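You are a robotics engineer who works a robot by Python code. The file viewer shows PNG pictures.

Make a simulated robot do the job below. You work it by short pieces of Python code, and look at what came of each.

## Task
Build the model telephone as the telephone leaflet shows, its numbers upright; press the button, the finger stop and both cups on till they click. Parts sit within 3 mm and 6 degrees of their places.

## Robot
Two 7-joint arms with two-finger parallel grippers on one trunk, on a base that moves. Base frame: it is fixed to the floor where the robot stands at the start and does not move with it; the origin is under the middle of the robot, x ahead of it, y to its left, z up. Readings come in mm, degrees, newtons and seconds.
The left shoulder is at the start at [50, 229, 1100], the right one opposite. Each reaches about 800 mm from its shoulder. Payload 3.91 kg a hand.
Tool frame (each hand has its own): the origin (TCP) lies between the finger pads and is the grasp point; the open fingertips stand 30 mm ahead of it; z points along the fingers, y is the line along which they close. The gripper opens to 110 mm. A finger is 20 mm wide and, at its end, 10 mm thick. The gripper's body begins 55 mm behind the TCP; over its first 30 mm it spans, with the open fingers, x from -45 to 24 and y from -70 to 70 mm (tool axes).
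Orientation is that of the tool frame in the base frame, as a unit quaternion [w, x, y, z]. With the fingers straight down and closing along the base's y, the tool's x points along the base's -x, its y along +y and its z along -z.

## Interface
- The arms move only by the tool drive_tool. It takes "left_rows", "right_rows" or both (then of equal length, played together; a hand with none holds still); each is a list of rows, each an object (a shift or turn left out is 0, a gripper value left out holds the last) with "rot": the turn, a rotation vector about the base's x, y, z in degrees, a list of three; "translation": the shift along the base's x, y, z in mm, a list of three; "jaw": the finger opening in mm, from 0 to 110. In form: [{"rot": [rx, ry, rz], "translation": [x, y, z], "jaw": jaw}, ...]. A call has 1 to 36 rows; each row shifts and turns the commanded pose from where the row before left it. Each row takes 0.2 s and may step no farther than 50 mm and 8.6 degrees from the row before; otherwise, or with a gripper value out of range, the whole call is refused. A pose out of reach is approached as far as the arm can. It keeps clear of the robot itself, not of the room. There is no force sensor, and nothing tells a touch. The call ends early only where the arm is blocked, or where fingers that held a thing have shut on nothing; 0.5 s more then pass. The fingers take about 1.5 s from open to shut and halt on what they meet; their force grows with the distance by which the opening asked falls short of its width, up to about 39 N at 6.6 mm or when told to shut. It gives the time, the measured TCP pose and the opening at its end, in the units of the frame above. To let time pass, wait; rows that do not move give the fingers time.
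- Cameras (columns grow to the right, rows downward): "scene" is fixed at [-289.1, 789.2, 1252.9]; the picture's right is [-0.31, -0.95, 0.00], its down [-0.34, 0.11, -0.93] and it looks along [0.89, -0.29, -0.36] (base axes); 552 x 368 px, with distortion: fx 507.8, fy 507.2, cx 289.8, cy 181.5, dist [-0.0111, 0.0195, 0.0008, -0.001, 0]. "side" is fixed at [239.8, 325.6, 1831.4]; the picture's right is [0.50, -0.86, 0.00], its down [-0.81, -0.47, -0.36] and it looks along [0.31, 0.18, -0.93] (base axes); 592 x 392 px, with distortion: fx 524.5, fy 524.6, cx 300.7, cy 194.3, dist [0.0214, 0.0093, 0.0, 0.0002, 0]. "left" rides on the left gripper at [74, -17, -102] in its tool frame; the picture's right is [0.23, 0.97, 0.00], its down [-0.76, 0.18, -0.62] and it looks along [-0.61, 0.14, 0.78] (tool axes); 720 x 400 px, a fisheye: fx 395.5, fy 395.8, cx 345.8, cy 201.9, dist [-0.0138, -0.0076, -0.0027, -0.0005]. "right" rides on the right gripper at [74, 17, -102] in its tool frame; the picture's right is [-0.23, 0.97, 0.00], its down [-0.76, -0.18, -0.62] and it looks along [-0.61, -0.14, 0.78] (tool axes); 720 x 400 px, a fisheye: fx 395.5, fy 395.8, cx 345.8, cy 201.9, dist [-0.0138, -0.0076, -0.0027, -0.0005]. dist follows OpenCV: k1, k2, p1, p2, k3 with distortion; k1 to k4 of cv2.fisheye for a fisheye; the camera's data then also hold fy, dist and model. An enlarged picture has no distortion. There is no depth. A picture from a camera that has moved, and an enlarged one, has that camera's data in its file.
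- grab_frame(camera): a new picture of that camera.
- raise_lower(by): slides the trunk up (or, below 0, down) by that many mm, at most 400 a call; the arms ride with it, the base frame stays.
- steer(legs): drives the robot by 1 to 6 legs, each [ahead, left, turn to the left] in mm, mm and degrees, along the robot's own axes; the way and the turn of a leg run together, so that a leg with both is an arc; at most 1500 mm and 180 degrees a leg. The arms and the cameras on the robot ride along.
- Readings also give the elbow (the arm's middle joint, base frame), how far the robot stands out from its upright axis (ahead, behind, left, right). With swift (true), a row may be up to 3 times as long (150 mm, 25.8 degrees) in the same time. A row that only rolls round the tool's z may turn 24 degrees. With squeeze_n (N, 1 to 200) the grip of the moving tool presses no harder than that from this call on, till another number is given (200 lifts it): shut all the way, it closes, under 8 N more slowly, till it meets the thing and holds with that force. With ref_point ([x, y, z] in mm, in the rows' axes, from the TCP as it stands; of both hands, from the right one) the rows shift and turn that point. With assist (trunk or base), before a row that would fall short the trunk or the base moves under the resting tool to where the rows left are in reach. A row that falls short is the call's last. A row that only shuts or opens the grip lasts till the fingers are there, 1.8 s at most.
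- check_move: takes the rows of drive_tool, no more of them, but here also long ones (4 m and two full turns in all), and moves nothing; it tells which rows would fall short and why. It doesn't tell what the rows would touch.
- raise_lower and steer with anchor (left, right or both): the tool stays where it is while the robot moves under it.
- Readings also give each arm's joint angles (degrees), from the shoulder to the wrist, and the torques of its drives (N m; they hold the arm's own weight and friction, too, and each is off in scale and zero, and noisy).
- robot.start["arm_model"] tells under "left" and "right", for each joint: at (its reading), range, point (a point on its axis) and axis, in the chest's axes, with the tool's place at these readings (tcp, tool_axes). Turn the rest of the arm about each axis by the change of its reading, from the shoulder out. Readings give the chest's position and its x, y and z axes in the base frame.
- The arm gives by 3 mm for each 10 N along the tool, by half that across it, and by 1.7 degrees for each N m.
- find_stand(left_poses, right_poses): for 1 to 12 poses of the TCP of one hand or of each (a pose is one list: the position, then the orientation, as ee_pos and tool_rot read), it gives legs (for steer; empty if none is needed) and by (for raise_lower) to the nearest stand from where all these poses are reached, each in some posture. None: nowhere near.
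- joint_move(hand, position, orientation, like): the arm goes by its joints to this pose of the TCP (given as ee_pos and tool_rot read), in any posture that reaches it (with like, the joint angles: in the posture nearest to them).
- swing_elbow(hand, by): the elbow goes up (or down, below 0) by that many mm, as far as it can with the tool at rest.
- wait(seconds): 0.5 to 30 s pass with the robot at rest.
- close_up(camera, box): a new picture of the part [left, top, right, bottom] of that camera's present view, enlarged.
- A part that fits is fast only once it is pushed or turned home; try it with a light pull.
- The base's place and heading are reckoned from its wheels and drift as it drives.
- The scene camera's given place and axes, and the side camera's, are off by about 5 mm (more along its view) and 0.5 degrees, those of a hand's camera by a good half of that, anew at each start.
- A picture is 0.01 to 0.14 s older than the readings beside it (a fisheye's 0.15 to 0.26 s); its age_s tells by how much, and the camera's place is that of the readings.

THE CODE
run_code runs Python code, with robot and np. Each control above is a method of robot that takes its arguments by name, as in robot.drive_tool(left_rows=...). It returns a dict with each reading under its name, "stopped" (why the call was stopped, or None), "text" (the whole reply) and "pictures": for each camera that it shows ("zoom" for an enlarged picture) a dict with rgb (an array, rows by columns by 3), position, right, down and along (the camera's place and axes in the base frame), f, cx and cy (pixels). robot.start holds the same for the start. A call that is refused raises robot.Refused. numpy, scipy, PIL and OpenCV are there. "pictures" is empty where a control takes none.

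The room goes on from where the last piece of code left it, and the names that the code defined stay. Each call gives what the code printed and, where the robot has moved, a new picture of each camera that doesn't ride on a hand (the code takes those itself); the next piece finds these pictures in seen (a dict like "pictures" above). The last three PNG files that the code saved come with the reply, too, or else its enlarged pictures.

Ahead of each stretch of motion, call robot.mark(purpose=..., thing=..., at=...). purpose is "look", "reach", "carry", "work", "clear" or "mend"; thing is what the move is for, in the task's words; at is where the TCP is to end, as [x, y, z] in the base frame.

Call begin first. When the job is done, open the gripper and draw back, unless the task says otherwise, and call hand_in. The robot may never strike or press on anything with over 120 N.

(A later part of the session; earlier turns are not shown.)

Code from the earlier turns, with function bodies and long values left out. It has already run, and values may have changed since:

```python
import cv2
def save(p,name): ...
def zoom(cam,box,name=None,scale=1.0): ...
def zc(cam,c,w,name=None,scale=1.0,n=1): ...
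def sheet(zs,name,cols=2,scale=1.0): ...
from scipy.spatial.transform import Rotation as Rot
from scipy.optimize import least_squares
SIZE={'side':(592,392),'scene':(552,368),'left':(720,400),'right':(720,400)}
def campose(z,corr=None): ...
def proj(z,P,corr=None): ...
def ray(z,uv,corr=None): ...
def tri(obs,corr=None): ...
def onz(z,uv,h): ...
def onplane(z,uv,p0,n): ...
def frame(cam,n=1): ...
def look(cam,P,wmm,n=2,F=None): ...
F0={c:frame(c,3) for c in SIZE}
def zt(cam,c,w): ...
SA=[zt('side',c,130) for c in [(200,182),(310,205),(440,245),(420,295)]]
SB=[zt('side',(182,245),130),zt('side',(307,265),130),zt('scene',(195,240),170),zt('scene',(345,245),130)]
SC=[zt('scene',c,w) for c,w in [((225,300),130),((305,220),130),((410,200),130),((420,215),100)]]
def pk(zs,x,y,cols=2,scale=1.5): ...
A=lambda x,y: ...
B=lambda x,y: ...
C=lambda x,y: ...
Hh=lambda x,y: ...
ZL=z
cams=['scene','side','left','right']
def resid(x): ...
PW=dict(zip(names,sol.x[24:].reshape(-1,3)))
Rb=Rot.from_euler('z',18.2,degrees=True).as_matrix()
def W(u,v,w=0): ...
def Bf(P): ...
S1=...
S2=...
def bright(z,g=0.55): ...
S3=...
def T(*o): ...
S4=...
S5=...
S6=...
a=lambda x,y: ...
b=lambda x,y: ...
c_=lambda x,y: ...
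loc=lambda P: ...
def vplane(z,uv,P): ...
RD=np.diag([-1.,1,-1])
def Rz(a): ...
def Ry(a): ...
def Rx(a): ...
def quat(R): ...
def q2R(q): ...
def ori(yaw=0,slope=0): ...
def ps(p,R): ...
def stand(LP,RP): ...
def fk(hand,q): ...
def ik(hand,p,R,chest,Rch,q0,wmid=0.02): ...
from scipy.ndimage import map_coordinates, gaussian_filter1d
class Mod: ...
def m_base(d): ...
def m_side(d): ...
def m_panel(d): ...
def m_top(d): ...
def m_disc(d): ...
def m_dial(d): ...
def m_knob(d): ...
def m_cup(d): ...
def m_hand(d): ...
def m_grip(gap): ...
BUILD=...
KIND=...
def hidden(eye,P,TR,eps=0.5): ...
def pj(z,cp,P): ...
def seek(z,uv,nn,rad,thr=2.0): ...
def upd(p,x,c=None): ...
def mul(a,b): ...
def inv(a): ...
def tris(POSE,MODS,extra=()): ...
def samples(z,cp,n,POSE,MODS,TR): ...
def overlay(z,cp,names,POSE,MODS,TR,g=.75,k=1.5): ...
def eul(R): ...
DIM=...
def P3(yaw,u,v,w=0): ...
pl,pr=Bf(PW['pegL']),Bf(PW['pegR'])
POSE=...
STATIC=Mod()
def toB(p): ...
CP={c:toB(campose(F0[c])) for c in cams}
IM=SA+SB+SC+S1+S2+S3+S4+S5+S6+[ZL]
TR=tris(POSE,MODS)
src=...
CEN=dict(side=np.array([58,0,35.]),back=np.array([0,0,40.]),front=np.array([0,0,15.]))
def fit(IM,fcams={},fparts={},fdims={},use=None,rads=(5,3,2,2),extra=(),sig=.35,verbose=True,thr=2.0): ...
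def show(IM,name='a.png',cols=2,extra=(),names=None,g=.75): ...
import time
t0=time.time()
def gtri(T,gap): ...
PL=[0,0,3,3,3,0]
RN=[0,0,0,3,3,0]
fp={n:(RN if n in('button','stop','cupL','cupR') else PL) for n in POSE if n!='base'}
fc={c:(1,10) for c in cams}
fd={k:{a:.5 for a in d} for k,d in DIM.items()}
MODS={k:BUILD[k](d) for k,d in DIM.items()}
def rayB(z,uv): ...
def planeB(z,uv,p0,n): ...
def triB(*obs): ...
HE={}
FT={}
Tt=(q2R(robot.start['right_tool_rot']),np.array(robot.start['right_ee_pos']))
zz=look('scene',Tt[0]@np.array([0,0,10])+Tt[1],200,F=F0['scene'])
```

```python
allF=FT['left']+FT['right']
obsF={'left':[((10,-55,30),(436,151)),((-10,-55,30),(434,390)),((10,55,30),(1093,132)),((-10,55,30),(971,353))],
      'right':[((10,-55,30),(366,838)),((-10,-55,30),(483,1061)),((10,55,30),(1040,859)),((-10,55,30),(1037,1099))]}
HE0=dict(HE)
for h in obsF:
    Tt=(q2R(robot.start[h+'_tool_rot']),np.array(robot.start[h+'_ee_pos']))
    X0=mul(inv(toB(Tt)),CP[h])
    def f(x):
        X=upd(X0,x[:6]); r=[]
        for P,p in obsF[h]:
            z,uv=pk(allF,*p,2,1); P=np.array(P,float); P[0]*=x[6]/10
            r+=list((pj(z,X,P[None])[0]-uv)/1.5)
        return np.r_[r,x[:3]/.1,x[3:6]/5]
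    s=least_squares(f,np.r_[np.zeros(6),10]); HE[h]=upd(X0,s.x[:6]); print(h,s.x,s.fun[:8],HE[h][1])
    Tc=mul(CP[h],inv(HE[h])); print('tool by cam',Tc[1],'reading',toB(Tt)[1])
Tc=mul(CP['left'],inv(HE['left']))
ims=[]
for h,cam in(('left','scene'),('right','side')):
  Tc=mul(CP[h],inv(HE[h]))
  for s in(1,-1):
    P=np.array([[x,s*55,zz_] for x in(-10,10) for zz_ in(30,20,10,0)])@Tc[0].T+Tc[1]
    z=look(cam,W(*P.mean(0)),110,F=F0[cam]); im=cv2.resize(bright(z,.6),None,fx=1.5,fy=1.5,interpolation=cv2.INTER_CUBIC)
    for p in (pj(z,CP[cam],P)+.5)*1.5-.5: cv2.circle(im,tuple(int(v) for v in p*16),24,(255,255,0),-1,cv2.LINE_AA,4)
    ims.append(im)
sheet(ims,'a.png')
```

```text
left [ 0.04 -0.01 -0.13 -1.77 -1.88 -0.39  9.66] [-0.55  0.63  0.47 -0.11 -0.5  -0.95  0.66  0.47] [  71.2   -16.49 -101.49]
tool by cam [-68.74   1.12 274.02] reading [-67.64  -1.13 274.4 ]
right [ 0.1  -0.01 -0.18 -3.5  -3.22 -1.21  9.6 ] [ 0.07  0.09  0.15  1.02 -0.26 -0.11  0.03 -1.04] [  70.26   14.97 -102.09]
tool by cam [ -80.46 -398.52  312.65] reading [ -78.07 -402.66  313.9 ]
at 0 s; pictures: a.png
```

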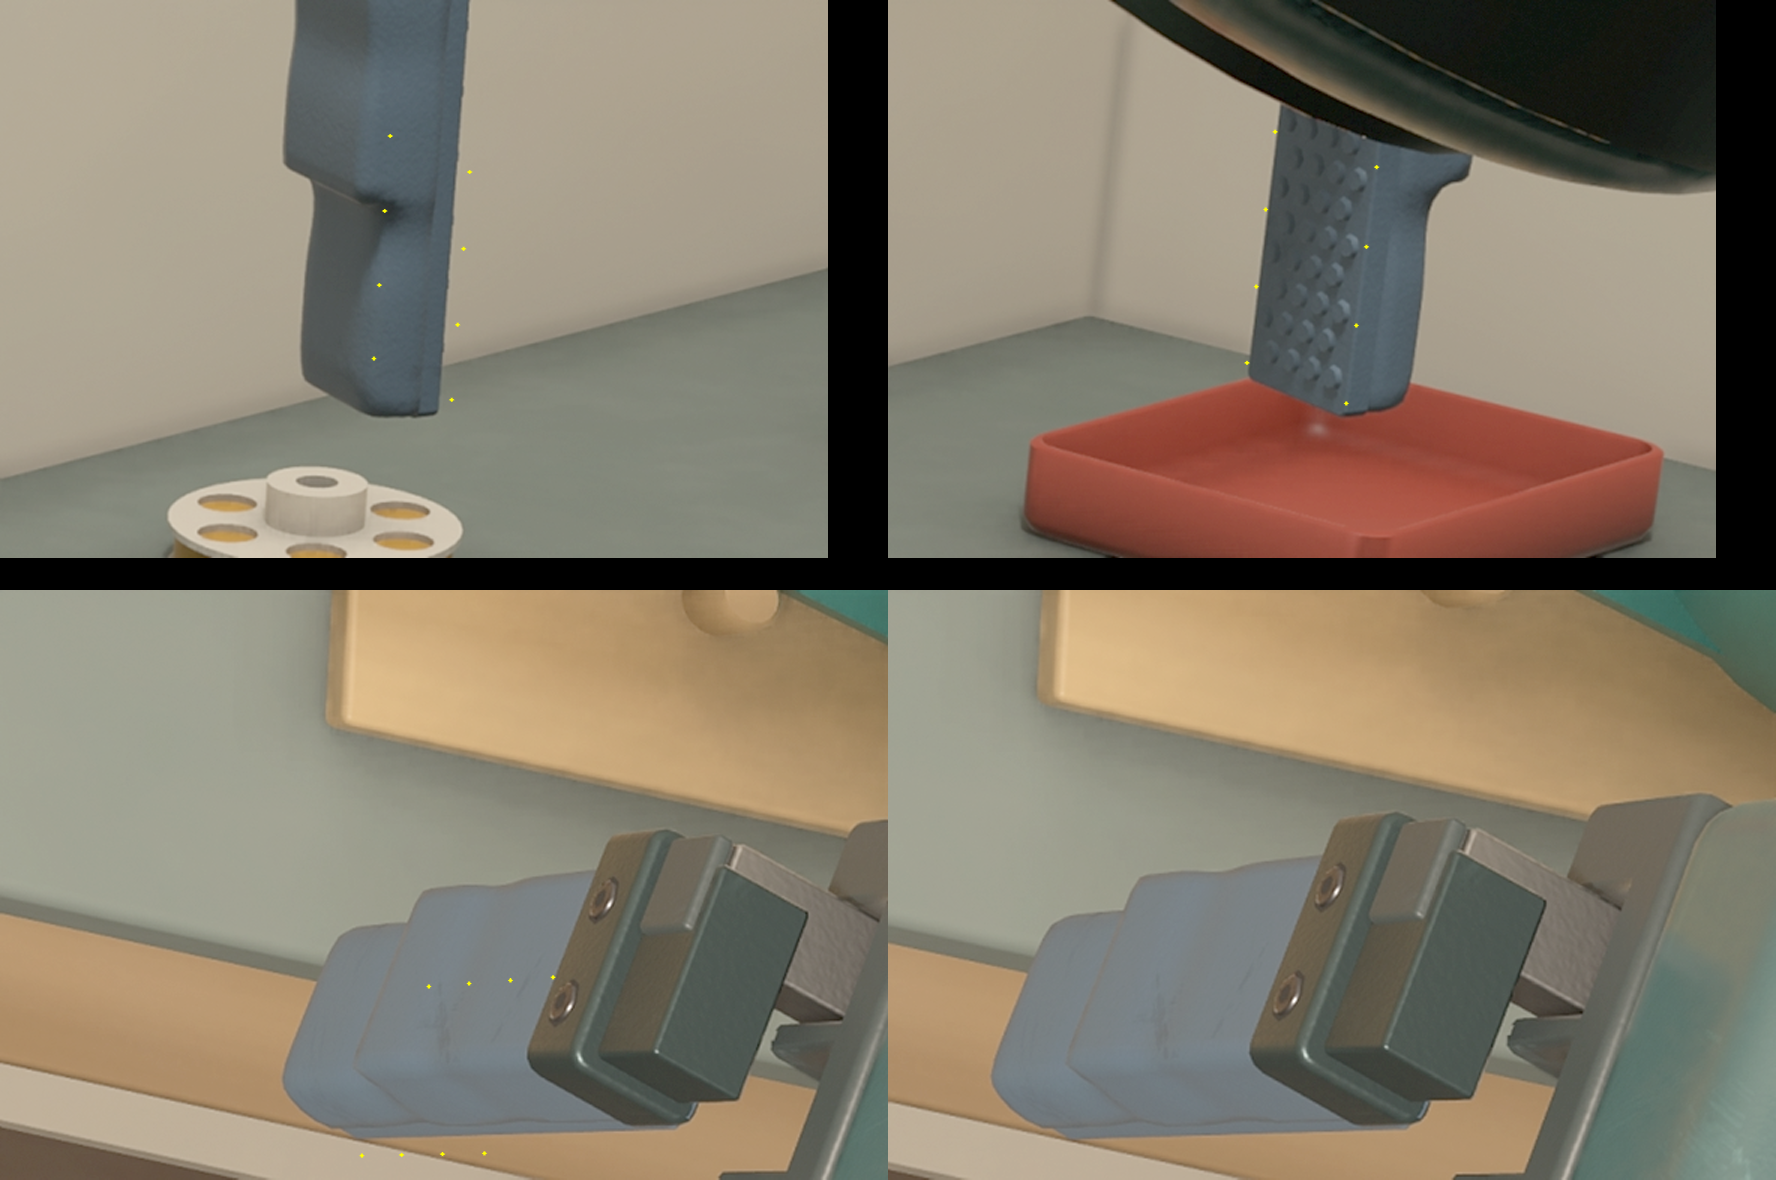

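```python
Tc=mul(CP['left'],inv(HE['left'])); ZS=[]
for s in(1,-1):
    P=np.array([[x,s*55,zz_] for x in(-10,10) for zz_ in(30,20,10,0)])@Tc[0].T+Tc[1]
    ZS.append(look('scene',W(*P.mean(0)),110,F=F0['scene'])); ZS[-1]['key']='scene'
sp=lambda i,x,y:(ZS[i],((x-888*i+.5)/1.5-.5,(y+.5)/1.5-.5))
for z in allF: z['key']=z['cam']
Q=[triB(sp(0,438,412),pk(allF,1093,132,2,1)),triB(sp(1,1345,416),pk(allF,436,151,2,1)),triB(sp(1,1248,378),pk(allF,434,390,2,1))]
print(Q,np.linalg.norm(Q[0][0]-Q[1][0]))
hg=np.linalg.norm(Q[0][0]-Q[1][0])/2
for h in obsF:
    Tt=(q2R(robot.start[h+'_tool_rot']),np.array(robot.start[h+'_ee_pos']))
    X0=mul(inv(toB(Tt)),CP[h])
    def f(x):
        X=upd(X0,x[:6]); r=[]
        for P,p in obsF[h]:
            z,uv=pk(allF,*p,2,1); P=np.array(P,float); P[0]*=x[6]/10; P[1]*=hg/55
            r+=list((pj(z,X,P[None])[0]-uv)/1.5)
        return np.r_[r,x[:3]/np.array([.07,.07,.3]),x[3:6]/5]
    s=least_squares(f,np.r_[np.zeros(6),10]); HE[h]=upd(X0,s.x[:6]); print(h,s.x,s.fun[:8],HE[h][1])
    Tc=mul(CP[h],inv(HE[h])); print('tool by cam',Tc[1],'reading',toB(Tt)[1],eul(Tc[0]@toB(Tt)[0].T))
sheet([F0['side']],'a.png',1)
```

```text
[(array([-59.48,  57.21, 242.26]), [0.06, 0.06]), (array([-94.64, -48.88, 241.88]), [0.21, 0.21]), (array([-75.82, -55.32, 241.54]), [0.26, 0.26])] 111.76996962693356
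left [-0.   -0.   -0.19 -0.67 -2.36 -2.48  9.82] [-0.39  0.29  0.42 -0.39 -0.49 -0.58  0.53  0.7 ] [  72.3   -16.97 -103.57]
tool by cam [-67.57   1.07 271.92] reading [-67.64  -1.13 274.4 ] [-0.    0.01 -0.19]
right [ 0.02 -0.   -0.28 -2.34 -3.35 -3.39  9.75] [ 0.08 -0.42 -0.06  0.73 -0.01  0.36 -0.03 -0.66] [  71.43   14.84 -104.27]
tool by cam [ -79.42 -399.02  310.5 ] reading [ -78.07 -402.66  313.9 ] [ 0.02 -0.   -0.28]
at 0 s; pictures: a.png
```

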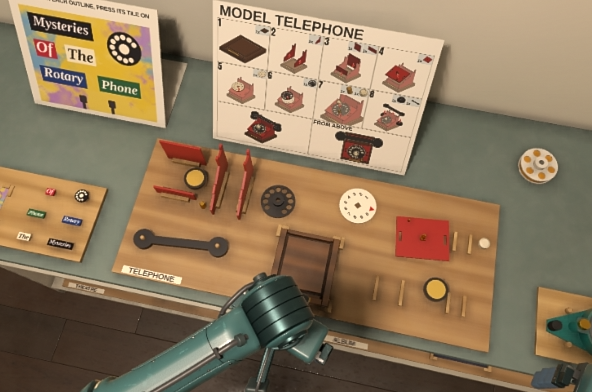

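```python
Rb=Rz(18.43)
Ob=np.mean([np.array(robot.start[h+'_ee_pos'])-Rb@mul(CP[h],inv(HE[h]))[1] for h in HE],0); print(Ob)
tgt=W(-357,25)[:2]; th=18.3
al=(Rz(-th/2)[:2,:2]@tgt)/np.sinc(np.radians(th/2)/np.pi); print(tgt,al)
at=Rz(th)@np.array(robot.start['left_ee_pos'])+np.r_[tgt,0]
robot.mark(purpose='reach',thing='side wall of the model telephone',at=[float(x) for x in at])
r=robot.steer(legs=[[float(al[0]),float(al[1]),th]]); print(r['text']); LAST=r
```

```text
[365.67 406.45 807.94]
[ 19.08 317.31] [ 69.59 311.56]
clock: 3.2
left_ee_pos: [184.0, 786.8, 1079.4]
left_tool_rot: [0.001, -0.158, 0.987, -0.001]
left_finger_gap: 110.0
left_joint angles: [16.5, 109.3, 6.7, 119.7, 118.3, -100.3, 30.6]
left_joint torques: [4.22, 9.03, 4.36, -2.39, 0.02, -0.01, 0.06]
left_elbow: [-107.7, 833.7, 1207.1]
right_ee_pos: [413.0, 458.4, 1118.8]
right_tool_rot: [0.001, -0.158, 0.987, -0.001]
right_finger_gap: 109.9
right_joint angles: [105.2, 9.8, -70.5, 83.7, -76.4, 113.0, -100.7]
right_joint torques: [11.53, 1.06, 5.83, -1.23, 0.01, 0.05, -0.08]
right_elbow: [432.5, 182.0, 1189.7]
trunk travel left (down, up): [-320.0, 183.0]
robot x, y, heading: [14.0, 323.9, 18.2]
stands out: [461.0, 295.0, 593.0, 328.0]
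chest position: [19.1, 325.3, 1100.7]
chest axes: [[0.9501, 0.3119, 0.0001], [-0.3119, 0.9501, -0.0009], [-0.0004, 0.0008, 1.0]]
at 3 s; pictures: scene, side
```

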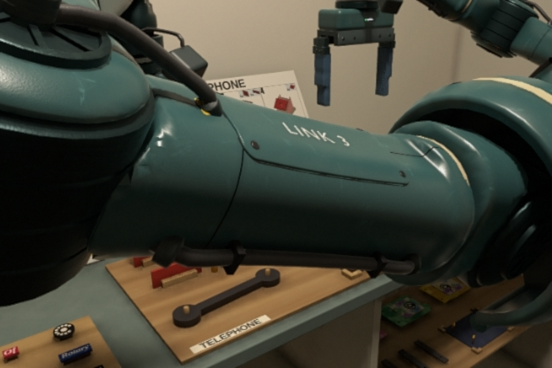

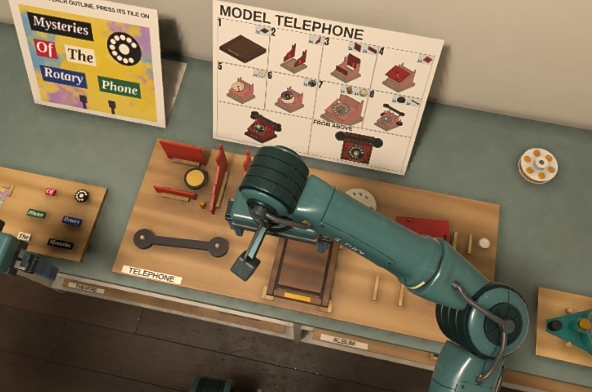

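```python
src=r'''
def reading(h): return toB((q2R(LAST[h+'_tool_rot']),np.array(LAST[h+'_ee_pos'],float)))
def view(cam,P,wmm,n=2):
    F=F0[cam];cp=CP[cam];P=np.array(P,float)
    uv=pj(F,cp,P[None])[0];d=np.linalg.norm(P-cp[1]);W_,H=SIZE[cam]
    w=wmm/d*F['f']
    if cam in HE: w=min(w,398);h=w
    else: w=min(w,W_-1);h=w*H/W_
    uv=[np.clip(uv[0],w/2,W_-w/2),np.clip(uv[1],h/2,H-h/2)]
    zs=[zoom(cam,[uv[0]-w/2,uv[1]-h/2,uv[0]+w/2,uv[1]+h/2]) for i in range(n)]
    z=dict(zs[0]);z['rgb']=np.mean([q['rgb'].astype(float) for q in zs],0).round().astype(np.uint8);z['cam']=z['key']=cam
    if cam in HE: z['occ']=gtri(mul(cp,inv(HE[cam])),LAST[cam+'_finger_gap'])
    return z
OFF={'left':np.zeros(3),'right':np.zeros(3)}
def guess(h):
    T=reading(h);CP[h]=mul((T[0],T[1]+OFF[h]),HE[h])
def tool(h): return mul(CP[h],inv(HE[h]))
def grips(): return [gtri(tool(h),LAST[h+'_finger_gap']) for h in HE]
def rv(R): return np.degrees(Rot.from_matrix(R).as_rotvec())
'''
open('lib3.py','w').write(src); exec(src)
for h in HE: guess(h); print(reading(h)[1])
IMs=[view('left',[85,250,10],330),view('left',[200,250,30],330),view('right',[87,0,16],330),view('right',[220,0,5],330)]
print([(z['f'],z['cx'],z['cy'],z['along']) for z in IMs])
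show(IMs)
```

```text
[-52.11 418.27 271.46]
[ 61.32  34.32 310.86]
[(603.2, 765.7, 506.4, array([ 0.53,  0.32, -0.78])), (748.5, 809.5, 349.4, array([ 0.53,  0.32, -0.78])), (760.2, 427.5, 472.6, array([ 0.62,  0.05, -0.78])), (892.8, 350.1, 526.0, array([ 0.62,  0.05, -0.78]))]
at 3 s; pictures: a.png
```

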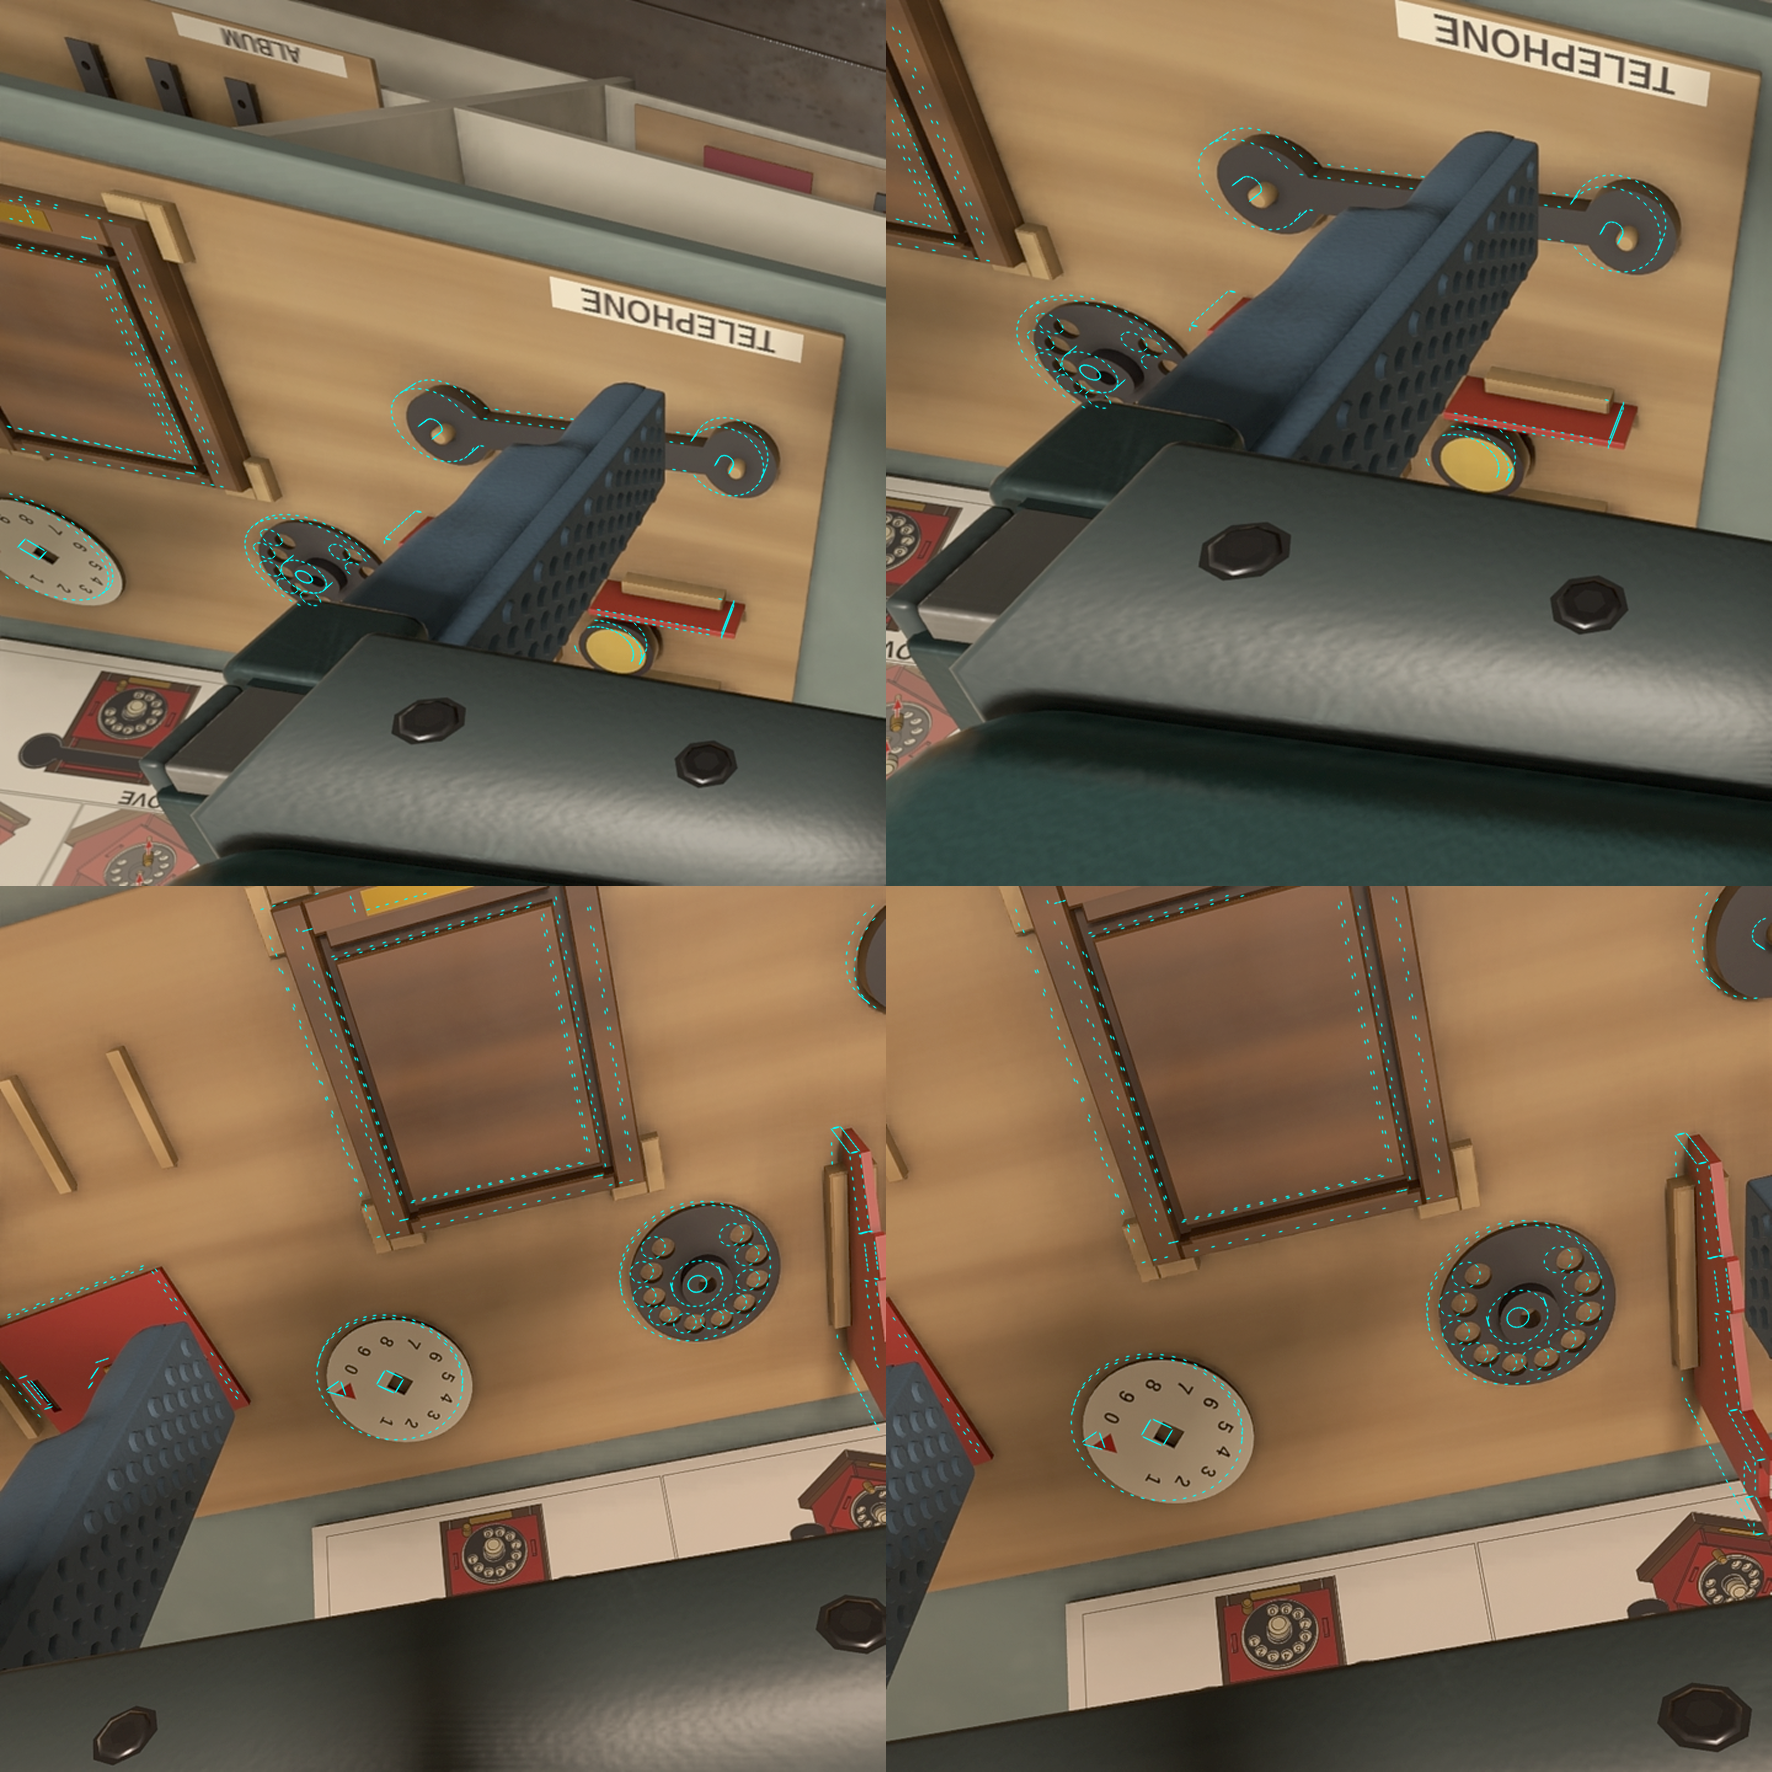

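```python
for h in HE: OFF[h]=np.array([-1.5,-5,0.]); guess(h)
fit(IMs,{h:(.5,5) for h in HE},use=[n for n in POSE if n!='base'],rads=(8,5,3),verbose=False)
fit(IMs,{h:(.5,5) for h in HE},rads=(2,2))
for h in HE: print(h,tool(h)[1]-reading(h)[1],rv(tool(h)[0]@reading(h)[0].T))
show(IMs[1:3])
```

```text
left/base:303|0.28 left/s2:47|0.39 left/front:100|0.20 left/disc:80|0.26 left/dial:343|0.22 left/cupL:42|0.11 left/hand:315|0.22 right/base:593|0.17 right/s2:195|0.13 right/top:88|0.09 right/disc:230|0.10 right/dial:442|0.11 right/hand:44|0.16
left moved [-0.   -0.01 -0.    0.01 -0.03 -0.09] sd [0.02 0.02 0.01 0.19 0.17 0.18]
right moved [-0.    0.01 -0.    0.04  0.03  0.05] sd [0.02 0.03 0.01 0.23 0.15 0.13]
left [ 0.34 -7.16  0.73] [ 0.18  0.04 -0.23]
right [-0.72 -4.9   0.14] [ 0.13  0.18 -0.21]
at 3 s; pictures: a.png
```

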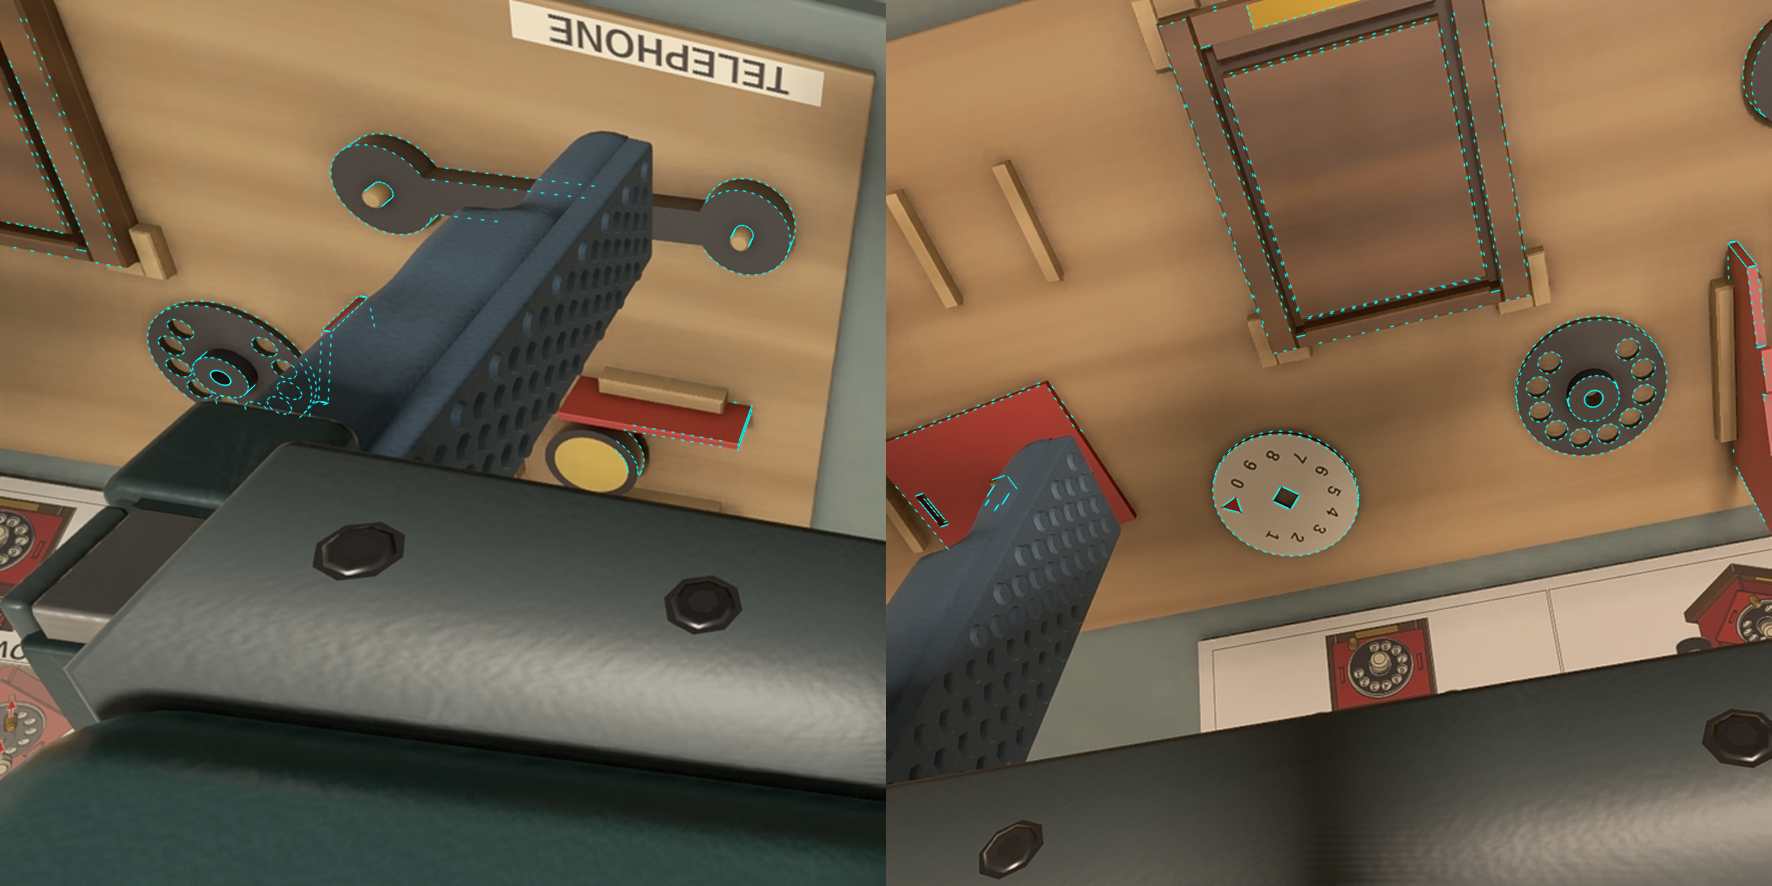

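```python
Rb=Rz(18.65)
Ob=np.mean([np.array(LAST[h+'_ee_pos'])-Rb@tool(h)[1] for h in HE],0); print(Ob)
for h in HE: OFF[h]=tool(h)[1]-reading(h)[1]
print(OFF)
s=open('lib2.py').read()
s=s.replace("np.vstack([TR,z['occ']]) if 'occ' in z else TR","np.vstack([TR]+grips())")
open('lib2.py','w').write(s); exec(s)
src=r'''
from scipy.spatial.transform import Slerp
def dense(T0,wps,blend):
    Ps=[np.array(T0[1],float)]+[np.array(w[1],float) for w in wps];Rs=[T0[0]]+[w[0] for w in wps]
    ang=[np.linalg.norm(rv(Rs[i+1]@Rs[i].T)) for i in range(len(wps))]
    L=[max(np.linalg.norm(Ps[i+1]-Ps[i]),ang[i]*5.6,1e-3) for i in range(len(wps))];S=np.r_[0,np.cumsum(L)]
    Q=Rot.from_matrix(np.array(Rs)).as_quat()
    for i in range(1,len(Q)):
        if Q[i]@Q[i-1]<0: Q[i]*=-1
    sl=Slerp(S,Rot.from_quat(Q))
    def at(s):
        q=sl(np.clip(s,0,S[-1])).as_quat();i=min(np.searchsorted(S,s),len(Q)-1)
        if q@Q[i]<0:q=-q
        return np.r_[[np.interp(s,S,[p[k] for p in Ps]) for k in range(3)],q]
    out=[]
    for s in np.linspace(0,S[-1],400):
        x=at(s)
        for i in range(1,len(wps)):
            b=blend[i-1] if hasattr(blend,'__len__') else blend
            b0,b1=(b if hasattr(b,'__len__') else (b,b));b0=min(b0,L[i-1]*(.5 if i>1 else .95));b1=min(b1,L[i]*(.5 if i<len(wps)-1 else .95))
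            if S[i]-b0<s<S[i]+b1:
                t=(s-S[i]+b0)/(b0+b1);x=(1-t)**2*at(S[i]-b0)+2*t*(1-t)*at(S[i])+t*t*at(S[i]+b1)
        out.append(x)
    out=np.array(out);R=Rot.from_quat(out[:,3:])
    d=np.maximum(np.linalg.norm(np.diff(out[:,:3],axis=0),axis=1),np.degrees((R[1:]*R[:-1].inv()).magnitude())*5.6)+1e-9
    return np.r_[0,np.cumsum(d)],out[:,:3],R
def profile(n,ramp=3):
    v=np.minimum(1,np.minimum(np.arange(n)+.7,n-np.arange(n)-.3)/ramp);return np.r_[0,np.cumsum(v)]/v.sum()
def plan(paths,step=42,blend=30,jaw={},nmin=1):
    D={h:dense(CMD[h],w,blend[h] if isinstance(blend,dict) else blend) for h,w in paths.items()};N={}
    for h,d in D.items():
        n=nmin
        while np.diff(profile(n)).max()*d[0][-1]>step: n+=1
        N[h]=n
    n=max(N.values());rows={}
    for h,(S,P,R) in D.items():
        s=np.clip(profile(n)*S[-1],0,S[-1]);p=np.array([np.interp(s,S,P[:,k]) for k in range(3)]).T;r=Slerp(S,R)(s)
        rr=[dict(translation=[float(x) for x in Rb@(p[i+1]-p[i])],rot=[float(x) for x in Rb@np.degrees((r[i+1]*r[i].inv()).as_rotvec())]) for i in range(n)]
        for fr,g in jaw.get(h,[]): rr[min(n-1,int(fr*n))]['jaw']=float(g)
        rows[h+'_rows']=rr
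    return rows
def brief(r):
    print('t',r['clock'],'stopped',r['stopped'],'chest z',r['chest position'][2])
    for h in HE:
        T=reading(h);print(' ',h,T[1]+OFF[h],'vs cmd',T[1]+OFF[h]-CMD[h][1],rv(T[0]@CMD[h][0].T),'gap',r[h+'_finger_gap'],'q',np.round(r[h+'_joint angles']),'tq',r[h+'_joint torques'],'elb',Bf(r[h+'_elbow']).round(0))
    ex=[l for l in r['text'].split('\n') if l.split(':')[0] not in robot.start]
    if ex: print(ex)
def go(paths,step=42,blend=30,jaw={},nmin=1,check=False,**kw):
    global LAST
    rows=plan(paths,step,blend,jaw,nmin);n=len(next(iter(rows.values())))
    if check:
        print(n,'rows',robot.check_move(**rows)['text']);return
    LAST=robot.drive_tool(**rows,**kw)
    for h,w in paths.items(): CMD[h]=(w[-1][0],np.array(w[-1][1],float))
    print(n,'rows',end=' ');brief(LAST)
    if LAST['stopped']:
        for h in paths: T=reading(h);CMD[h]=(T[0],T[1]+OFF[h])
        raise RuntimeError(LAST['stopped'])
    for h in paths: guess(h)
def grip(h,g,n=1,**kw):
    global LAST
    LAST=robot.drive_tool(**{h+'_rows':[dict(jaw=float(g))]*n},**kw);print('t',LAST['clock'],h,'gap',LAST[h+'_finger_gap'],LAST['stopped'],'pos vs cmd',reading(h)[1]+OFF[h]-CMD[h][1])
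def O(yaw=0,slope=0): return Ry(-slope)@Rz(yaw)@RD
def mark(p,thing,at): robot.mark(purpose=p,thing=thing,at=[float(x) for x in W(*at)])
def sync(h):
    T=tool(h);print(h,'tool',T[1],'minus cmd',T[1]-CMD[h][1],rv(T[0]@CMD[h][0].T),'minus reading',T[1]-reading(h)[1],rv(T[0]@reading(h)[0].T));CMD[h]=T;OFF[h]=T[1]-reading(h)[1]
def sh(T,d): return T[0],T[1]+np.array(d,float)
'''
open('lib4.py','w').write(src); exec(src)
CMD={h:tool(h) for h in HE}
GS=(RD,np.array([68,0,63.]))
G=mul(POSE['s2'],GS)
paths={'left':[sh(G,[-10,0,105]),sh(G,[0,0,45])],'right':[(O(-87),[110,-130,270]),(O(-173.44),[170,-235,170])]}
go(paths,step=46,blend=60,jaw={'left':[(0,26)],'right':[(0,34)]},check=True)
```

```text
[364.76 412.49 807.51]
{'left': array([-0.21, -1.35,  0.29]), 'right': array([ 0.21,  1.35, -0.29])}
24 rows left hand would fall short: row 17, 18, 19, 20, 21, 22, 24 (row 17: joint 1, 2 at its end (1 is at the shoulder); short by 5.0 mm and 0.0 degrees; another posture of the arm reaches the last pose; with assist the robot looks for a place from which the rows are in reach)
at 3 s; pictures: scene, side
```

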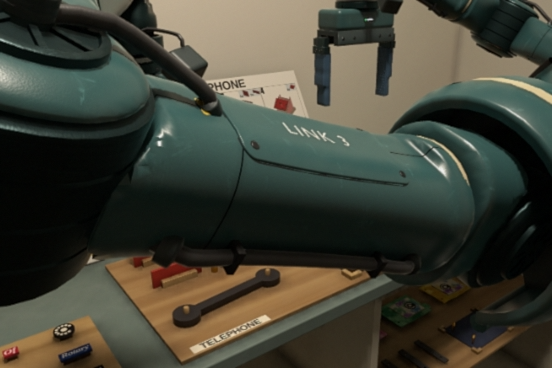

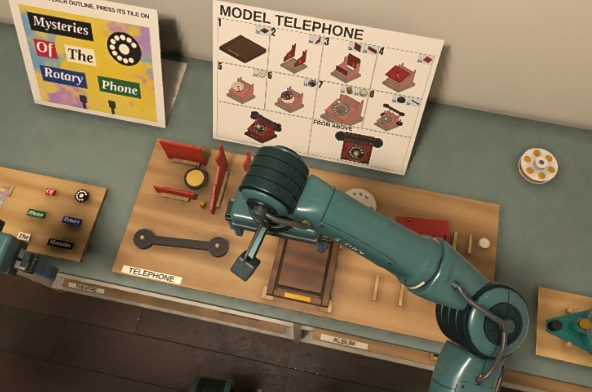

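```python
for via in ([0,380,170],[-20,300,160],[80,400,170],[-30,380,110]):
    go({'left':[(O(0),via),sh(G,[-20,0,90]),sh(G,[0,0,45])]},step=46,blend=60,check=True)
ch=np.array(LAST['chest position']);Rch=np.array(LAST['chest axes']).T
q0=np.array(LAST['left_joint angles'])
Tg=sh(G,[-25,0,110])
q1,e,el=ik('left',W(*Tg[1]),Rb@Tg[0],ch,Rch,np.array([95,25,-85,65,90,-105,35.]));print(q1,e,Bf(el))
for s in np.linspace(0,1,9):
    p,R,pts=fk('left',q0+(q1-q0)*s);print(Bf(Rch@p+ch),(Rb.T@Rch@R)[:,2],Bf(Rch@pts[3]+ch))
sheet([F0['side']['rgb'][:8,:8]],'a.png',1)
```

```text
13 rows left hand would fall short: row 10, 11, 12, 13 (row 10: joint 1, 2 at its end (1 is at the shoulder); short by 30.0 mm and 0.0 degrees; another posture of the arm reaches the last pose; with assist the robot looks for a place from which the rows are in reach)
13 rows left hand would fall short: row 10, 11, 12, 13 (row 10: joint 1, 2 at its end (1 is at the shoulder); short by 32.0 mm and 0.0 degrees; another posture of the arm reaches the last pose; with assist the robot looks for a place from which the rows are in reach)
13 rows left hand would fall short: row 10, 11, 12, 13 (row 10: joint 1, 2 at its end (1 is at the shoulder); short by 30.0 mm and 0.0 degrees; another posture of the arm reaches the last pose; with assist the robot looks for a place from which the rows are in reach)
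14 rows left hand would fall short: row 11, 12, 13, 14 (row 11: joint 1, 2 at its end (1 is at the shoulder); short by 28.0 mm and 0.0 degrees; another posture of the arm reaches the last pose; with assist the robot looks for a place from which the rows are in reach)
[ 95.74  23.56 -86.34  71.16  93.06 -97.36  48.32] 0.0028413193310030927 [-12.07 359.77 323.44]
[-51.18 411.94 272.13] [ 0. -0. -1.] [-311.77  548.52  398.68]
[-26.59 429.1  245.16] [ 0.04 -0.18 -0.98] [-302.92  563.37  341.45]
[  5.98 425.92 212.2 ] [ 0.05 -0.33 -0.94] [-275.26  565.87  290.14]
[ 44.84 400.77 181.22] [ 0.02 -0.43 -0.9 ] [-232.36  556.04  251.34]
[ 85.22 356.81 158.38] [-0.03 -0.48 -0.88] [-179.94  534.47  229.84]
[121.95 301.15 146.33] [-0.09 -0.45 -0.89] [-124.98  502.32  227.96]
[152.29 242.93 144.82] [-0.12 -0.36 -0.92] [-74.69 461.17 245.26]
[177.24 190.8  153.16] [-0.1  -0.2  -0.97] [-35.47 412.96 278.76]
[200.18 150.43 172.98] [ 0.  0. -1.] [-12.07 359.77 323.44]
at 3 s; pictures: scene, side, a.png
```

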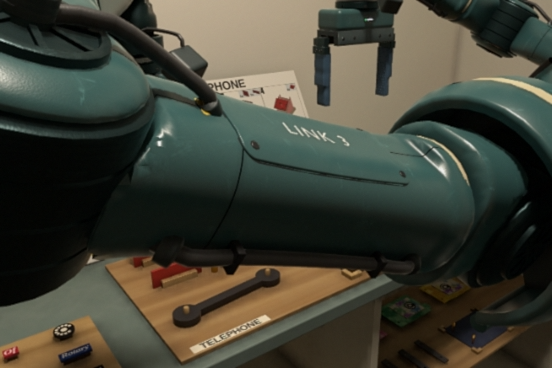

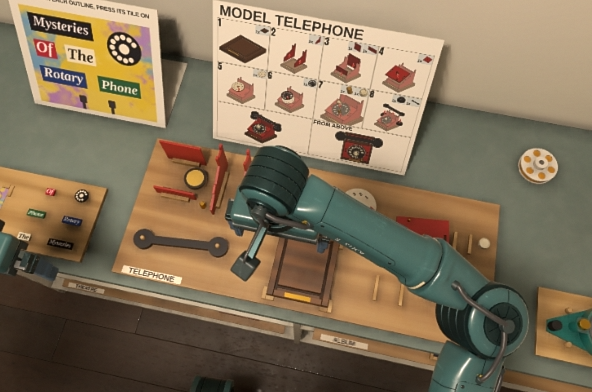

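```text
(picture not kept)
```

```python
Tg=sh(G,[-35,0,125])
mark('reach','first side wall',G[1])
LAST=robot.raise_lower(by=60)
for h in HE: CMD[h]=sh(CMD[h],[0,0,60])
brief(LAST)
ch=np.array(LAST['chest position'])
q1,e,el=ik('left',W(*Tg[1]),Rb@Tg[0],ch,Rch,np.array([95,25,-85,65,90,-100,45.]));print(q1,e,Bf(el))
LAST=robot.joint_move(hand='left',position=[float(x) for x in W(*Tg[1])],orientation=quat(Rb@Tg[0]),like=[float(x) for x in q1])
CMD['left']=Tg; brief(LAST)
paths={'left':[sh(G,[0,0,80]),sh(G,[0,0,40])],'right':[(O(-87),[110,-130,290]),(O(-173.44),[170,-235,170])]}
go(paths,step=47,blend=60,jaw={'left':[(0,26)],'right':[(0,34)]},check=True)
```

```text
t 4.5 stopped None chest z 1160.6
  left [-52.   409.5  331.99] vs cmd [-0.23 -1.61 -0.2 ] [-0.04  0.05 -0.12] gap 110.0 q [  17.  109.    6.  120.  118. -100.   31.] tq [4.09, 8.94, 4.7, -2.63, 0.11, -0.13, 0.03] elb [-313.  551.  458.]
  right [ 60.5   28.19 369.5 ] vs cmd [-0.1  -1.23 -1.5 ] [ 0.   -0.09 -0.14] gap 109.9 q [ 105.   10.  -70.   84.  -76.  113. -101.] tq [12.17, 0.55, 5.92, -1.2, 0.1, 0.15, -0.13] elb [ -15. -239.  438.]
[ 91.32  25.57 -87.48  75.92  90.38 -93.33  50.74] 0.0028351131513514845 [-14.39 370.15 360.37]
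t 7.9 stopped None chest z 1161.9
  left [189.98 147.99 187.79] vs cmd [-0.22 -2.44 -0.21] [-0.08  0.24 -0.13] gap 110.0 q [ 90.  26. -86.  76.  89. -94.  50.] tq [15.94, -0.12, 5.27, 0.47, 0.12, 0.03, 0.1] elb [-13. 366. 358.]
  right [ 59.33  28.79 370.9 ] vs cmd [-1.27 -0.63 -0.1 ] [-0.02 -0.2  -0.01] gap 109.9 q [ 105.   10.  -71.   84.  -77.  113. -101.] tq [11.56, 1.02, 5.65, -1.42, 0.06, 0.12, -0.06] elb [ -12. -240.  445.]
24 rows every row is in reach
at 8 s; pictures: scene, side
```

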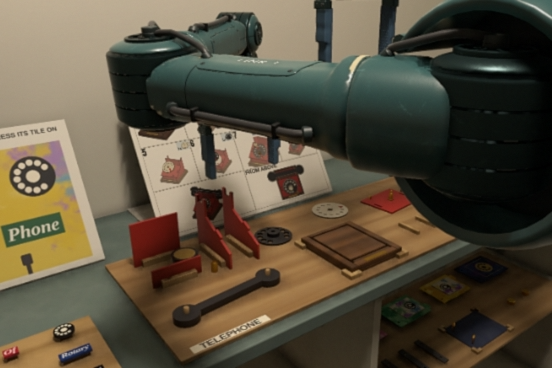

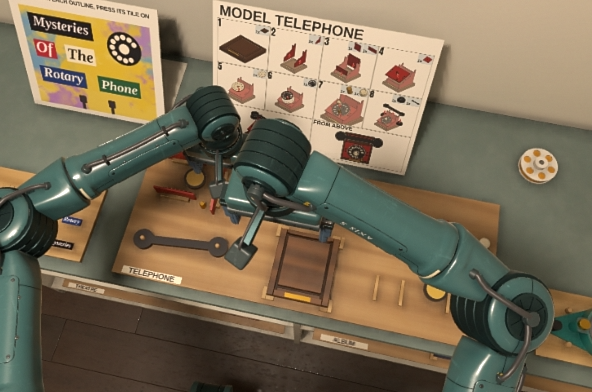

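```python
def locate(h,spots,use=None,do_sync=True,rads=(8,4,2,2)):
    IMs=[view(h,P,w) for P,w in spots]
    u=use or list(POSE)
    fit(IMs,{h:(.3,2)},use=u,rads=rads)
    if do_sync: sync(h)
    return IMs
OFF['left']=np.zeros(3); guess('left'); guess('right')
IMs=locate('left',[([215,100,20],160),([215,220,30],160)])
paths={'left':[sh(G,[0,0,70]),G],'right':[(O(-87),[110,-130,290]),(O(-173.44),[170,-235,170])]}
go(paths,step=47,blend=50,jaw={'left':[(0,26)],'right':[(0,34)]},check=True)
show(IMs)
```

```text
left/s2:57|0.64 left/dial:46|0.84 left/s1:20|1.23 left/back:4|0.90 left/front:33|0.51 left/stop:13|1.04 left/cupL:23|1.21
left moved [-0.33 -0.05 -0.11 -1.33  2.04  0.91] sd [0.05 0.06 0.02 0.31 0.26 0.12]
left tool [188.97 150.64 188.37] minus cmd [-1.22  0.21  0.37] [-0.4   0.19 -0.24] minus reading [-1.21  1.31  0.88] [-0.33 -0.05 -0.11]
24 rows every row is in reach
at 8 s; pictures: scene, side, a.png
```

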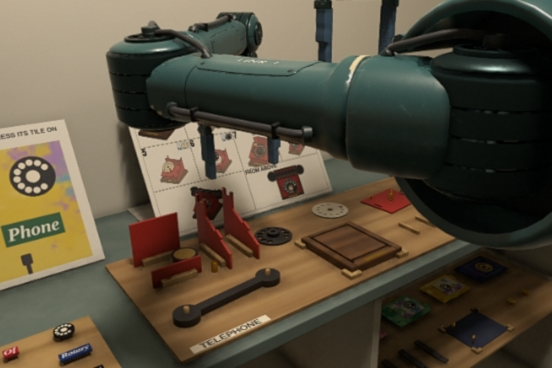

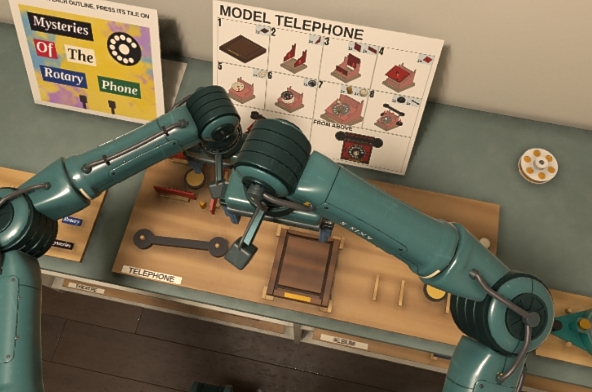

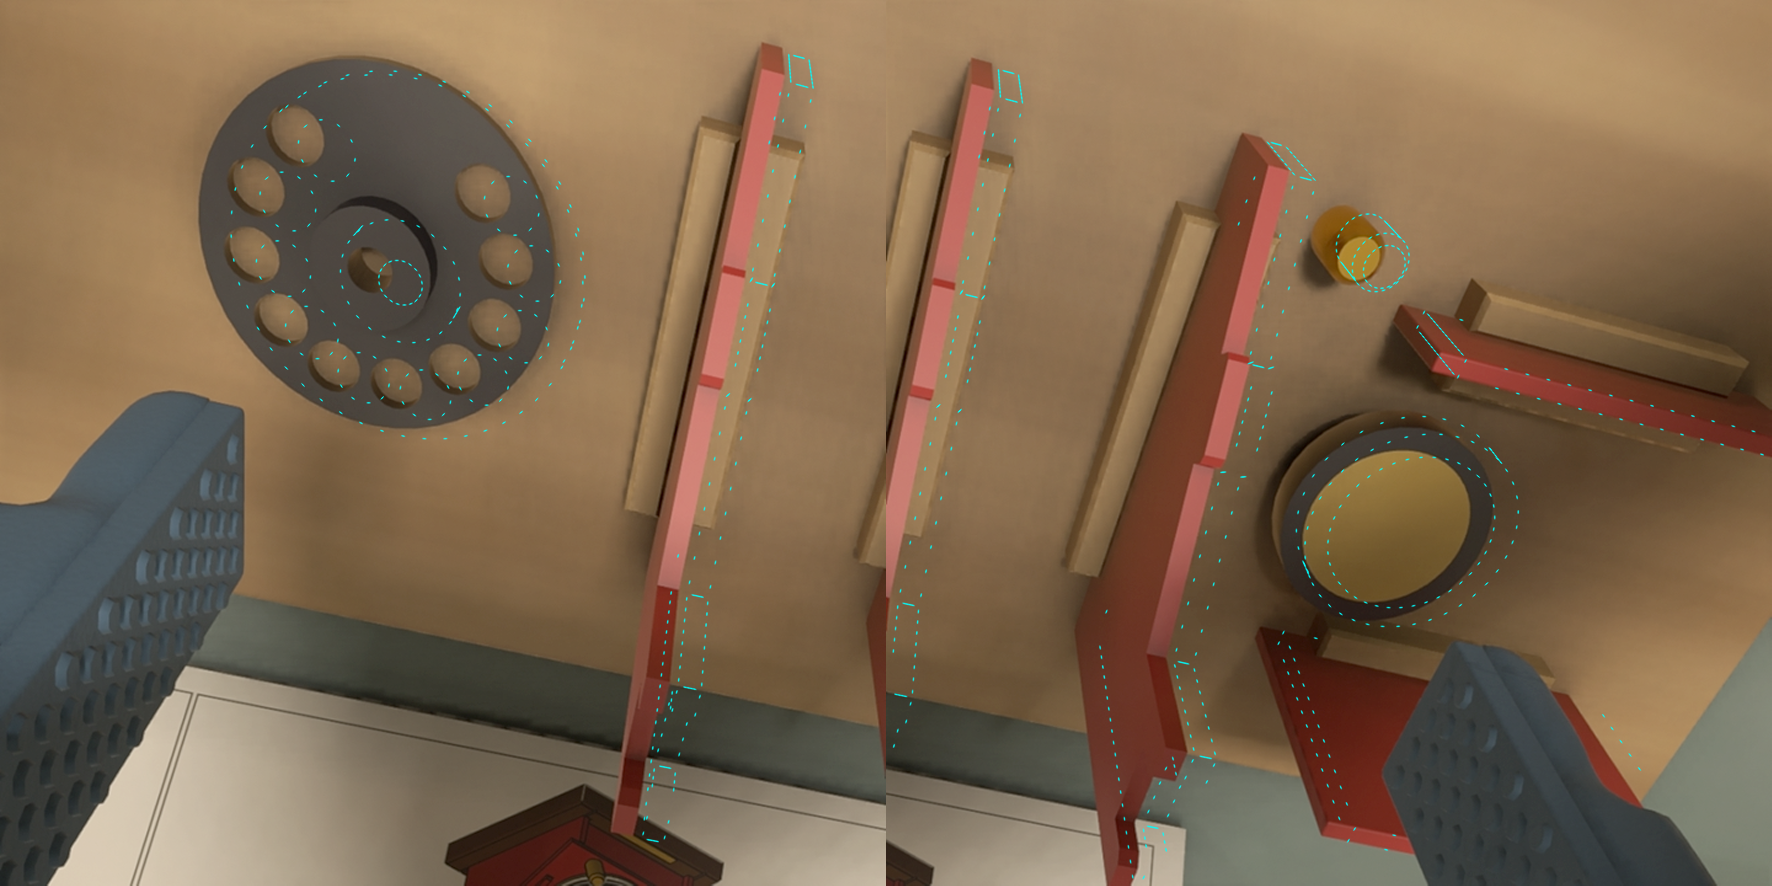

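```python
src=r'''
def grad(z):
    if 'gx' not in z:
        im=cv2.GaussianBlur((255*(z['rgb']/255.)**0.8).astype(np.float32),(0,0),1.5)
        z['gx']=cv2.Sobel(im,cv2.CV_32F,1,0)/8;z['gy']=cv2.Sobel(im,cv2.CV_32F,0,1)/8
    return z['gx'],z['gy']
def score(IM,names,D):
    TR=np.vstack([tris(POSE,MODS)]+grips());S=np.zeros(len(D));N=0
    for z in IM:
        cp=CP[z['key']];gx,gy=grad(z);H,W_=gx.shape[:2]
        for n in names:
            idx,uv,nn,eye=samples(z,cp,n,POSE,MODS,TR)
            if len(idx)==0: continue
            P=MODS[KIND[n]].pts(eye)[0][idx]@POSE[n][0].T+POSE[n][1];N+=len(P)
            q=pj(z,cp,(P[None]+D[:,None]).reshape(-1,3)).reshape(len(D),-1,2).round().astype(int)
            x=q[...,0].clip(0,W_-1);y=q[...,1].clip(0,H-1);a=gx[y,x];b=gy[y,x]
            gn=np.linalg.norm(a*nn[None,:,0,None]+b*nn[None,:,1,None],axis=2);gt=np.linalg.norm(-a*nn[None,:,1,None]+b*nn[None,:,0,None],axis=2)
            S+=np.sqrt(np.clip(gn-2*gt,0,20)).sum(1)
    return S/max(N,1)
def coarse(IM,names,r=9,st=.6,dr=4):
    z=IM[0];_,d=rayB(z,np.array(z['rgb'].shape[1::-1])/2);e1=np.cross(d,CP[z['key']][0][:,0]);e1/=np.linalg.norm(e1);e2=np.cross(d,e1)
    g=np.arange(-r,r+.01,st);D=(g[:,None,None]*e1+g[None,:,None]*e2).reshape(-1,3)
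    same=[q for q in IM if q['key']==z['key']]
    S=score(same,names,D);b=D[S.argmax()];med=np.median(S)
    g=np.arange(-1.2,1.21,.4);D=b+(g[:,None,None,None]*e1+g[None,:,None,None]*e2+np.arange(-dr,dr+.01,.5)[None,None,:,None]*d).reshape(-1,3)
    S=score(IM,names,D);print('coarse',D[S.argmax()],round(S.max(),2),round(med,2));return D[S.argmax()]
LOG=[]
def locate(h,spots,use=None,do_sync=True,rads=(5,3,2,2),r=9):
    IMs=[view(h,P,w) for P,w in spots]
    u=use or [n for n in POSE if n not in HELD.values()]
    CP[h]=sh(CP[h],-coarse(IMs,u,r));follow()
    fit(IMs,{h:(.5,3)},use=u,rads=rads);follow()
    LOG.append((h,list(LAST[h+'_joint angles']),reading(h),tool(h),CMD[h]))
    if do_sync: sync(h)
    return IMs
HELD={};INH={}
def follow():
    for h,n in HELD.items(): POSE[n]=mul(tool(h),INH[h])
def tipshow(h,cam='scene',w=150,name='b.png'):
    T=tool(h);g=LAST[h+'_finger_gap']/2+.88
    P=np.array([[x,s*g,zz_] for s in(1,-1) for x in(-9.8,9.8) for zz_ in(30,20,10,0)])@T[0].T+T[1]
    z=view(cam,P.mean(0),w);im=cv2.resize(bright(z,.6),None,fx=2.5,fy=2.5,interpolation=cv2.INTER_CUBIC)
    for p in (pj(z,CP[cam],P)+.5)*2.5-.5: cv2.circle(im,tuple(int(v) for v in p*16),24,(255,255,0),-1,cv2.LINE_AA,4)
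    sheet([im],name,1);return z
'''
open('lib5.py','w').write(src); exec(src)
CMD['left']=Tg; OFF['left']=np.zeros(3); guess('left')
IMs=locate('left',[([215,100,20],160),([215,220,30],160)],r=12)
show(IMs); z=tipshow('left',w=180)
```

```text
coarse [ 0.36 -6.07 -0.63] 2.38 0.32
left/s1:156|0.20 left/s2:233|0.22 left/dial:211|0.10 left/back:39|0.35 left/front:60|0.35 left/stop:66|0.30 left/cupL:103|0.14
left moved [ 0.03 -0.04  0.33  0.13 -0.56 -0.51] sd [0.01 0.03 0.01 0.17 0.07 0.06]
left tool [189.93 155.31 187.67] minus cmd [-0.26  4.88 -0.33] [-0.04  0.21  0.2 ] minus reading [-0.25  5.98  0.17] [ 0.03 -0.04  0.33]
at 8 s; pictures: a.png, b.png
```

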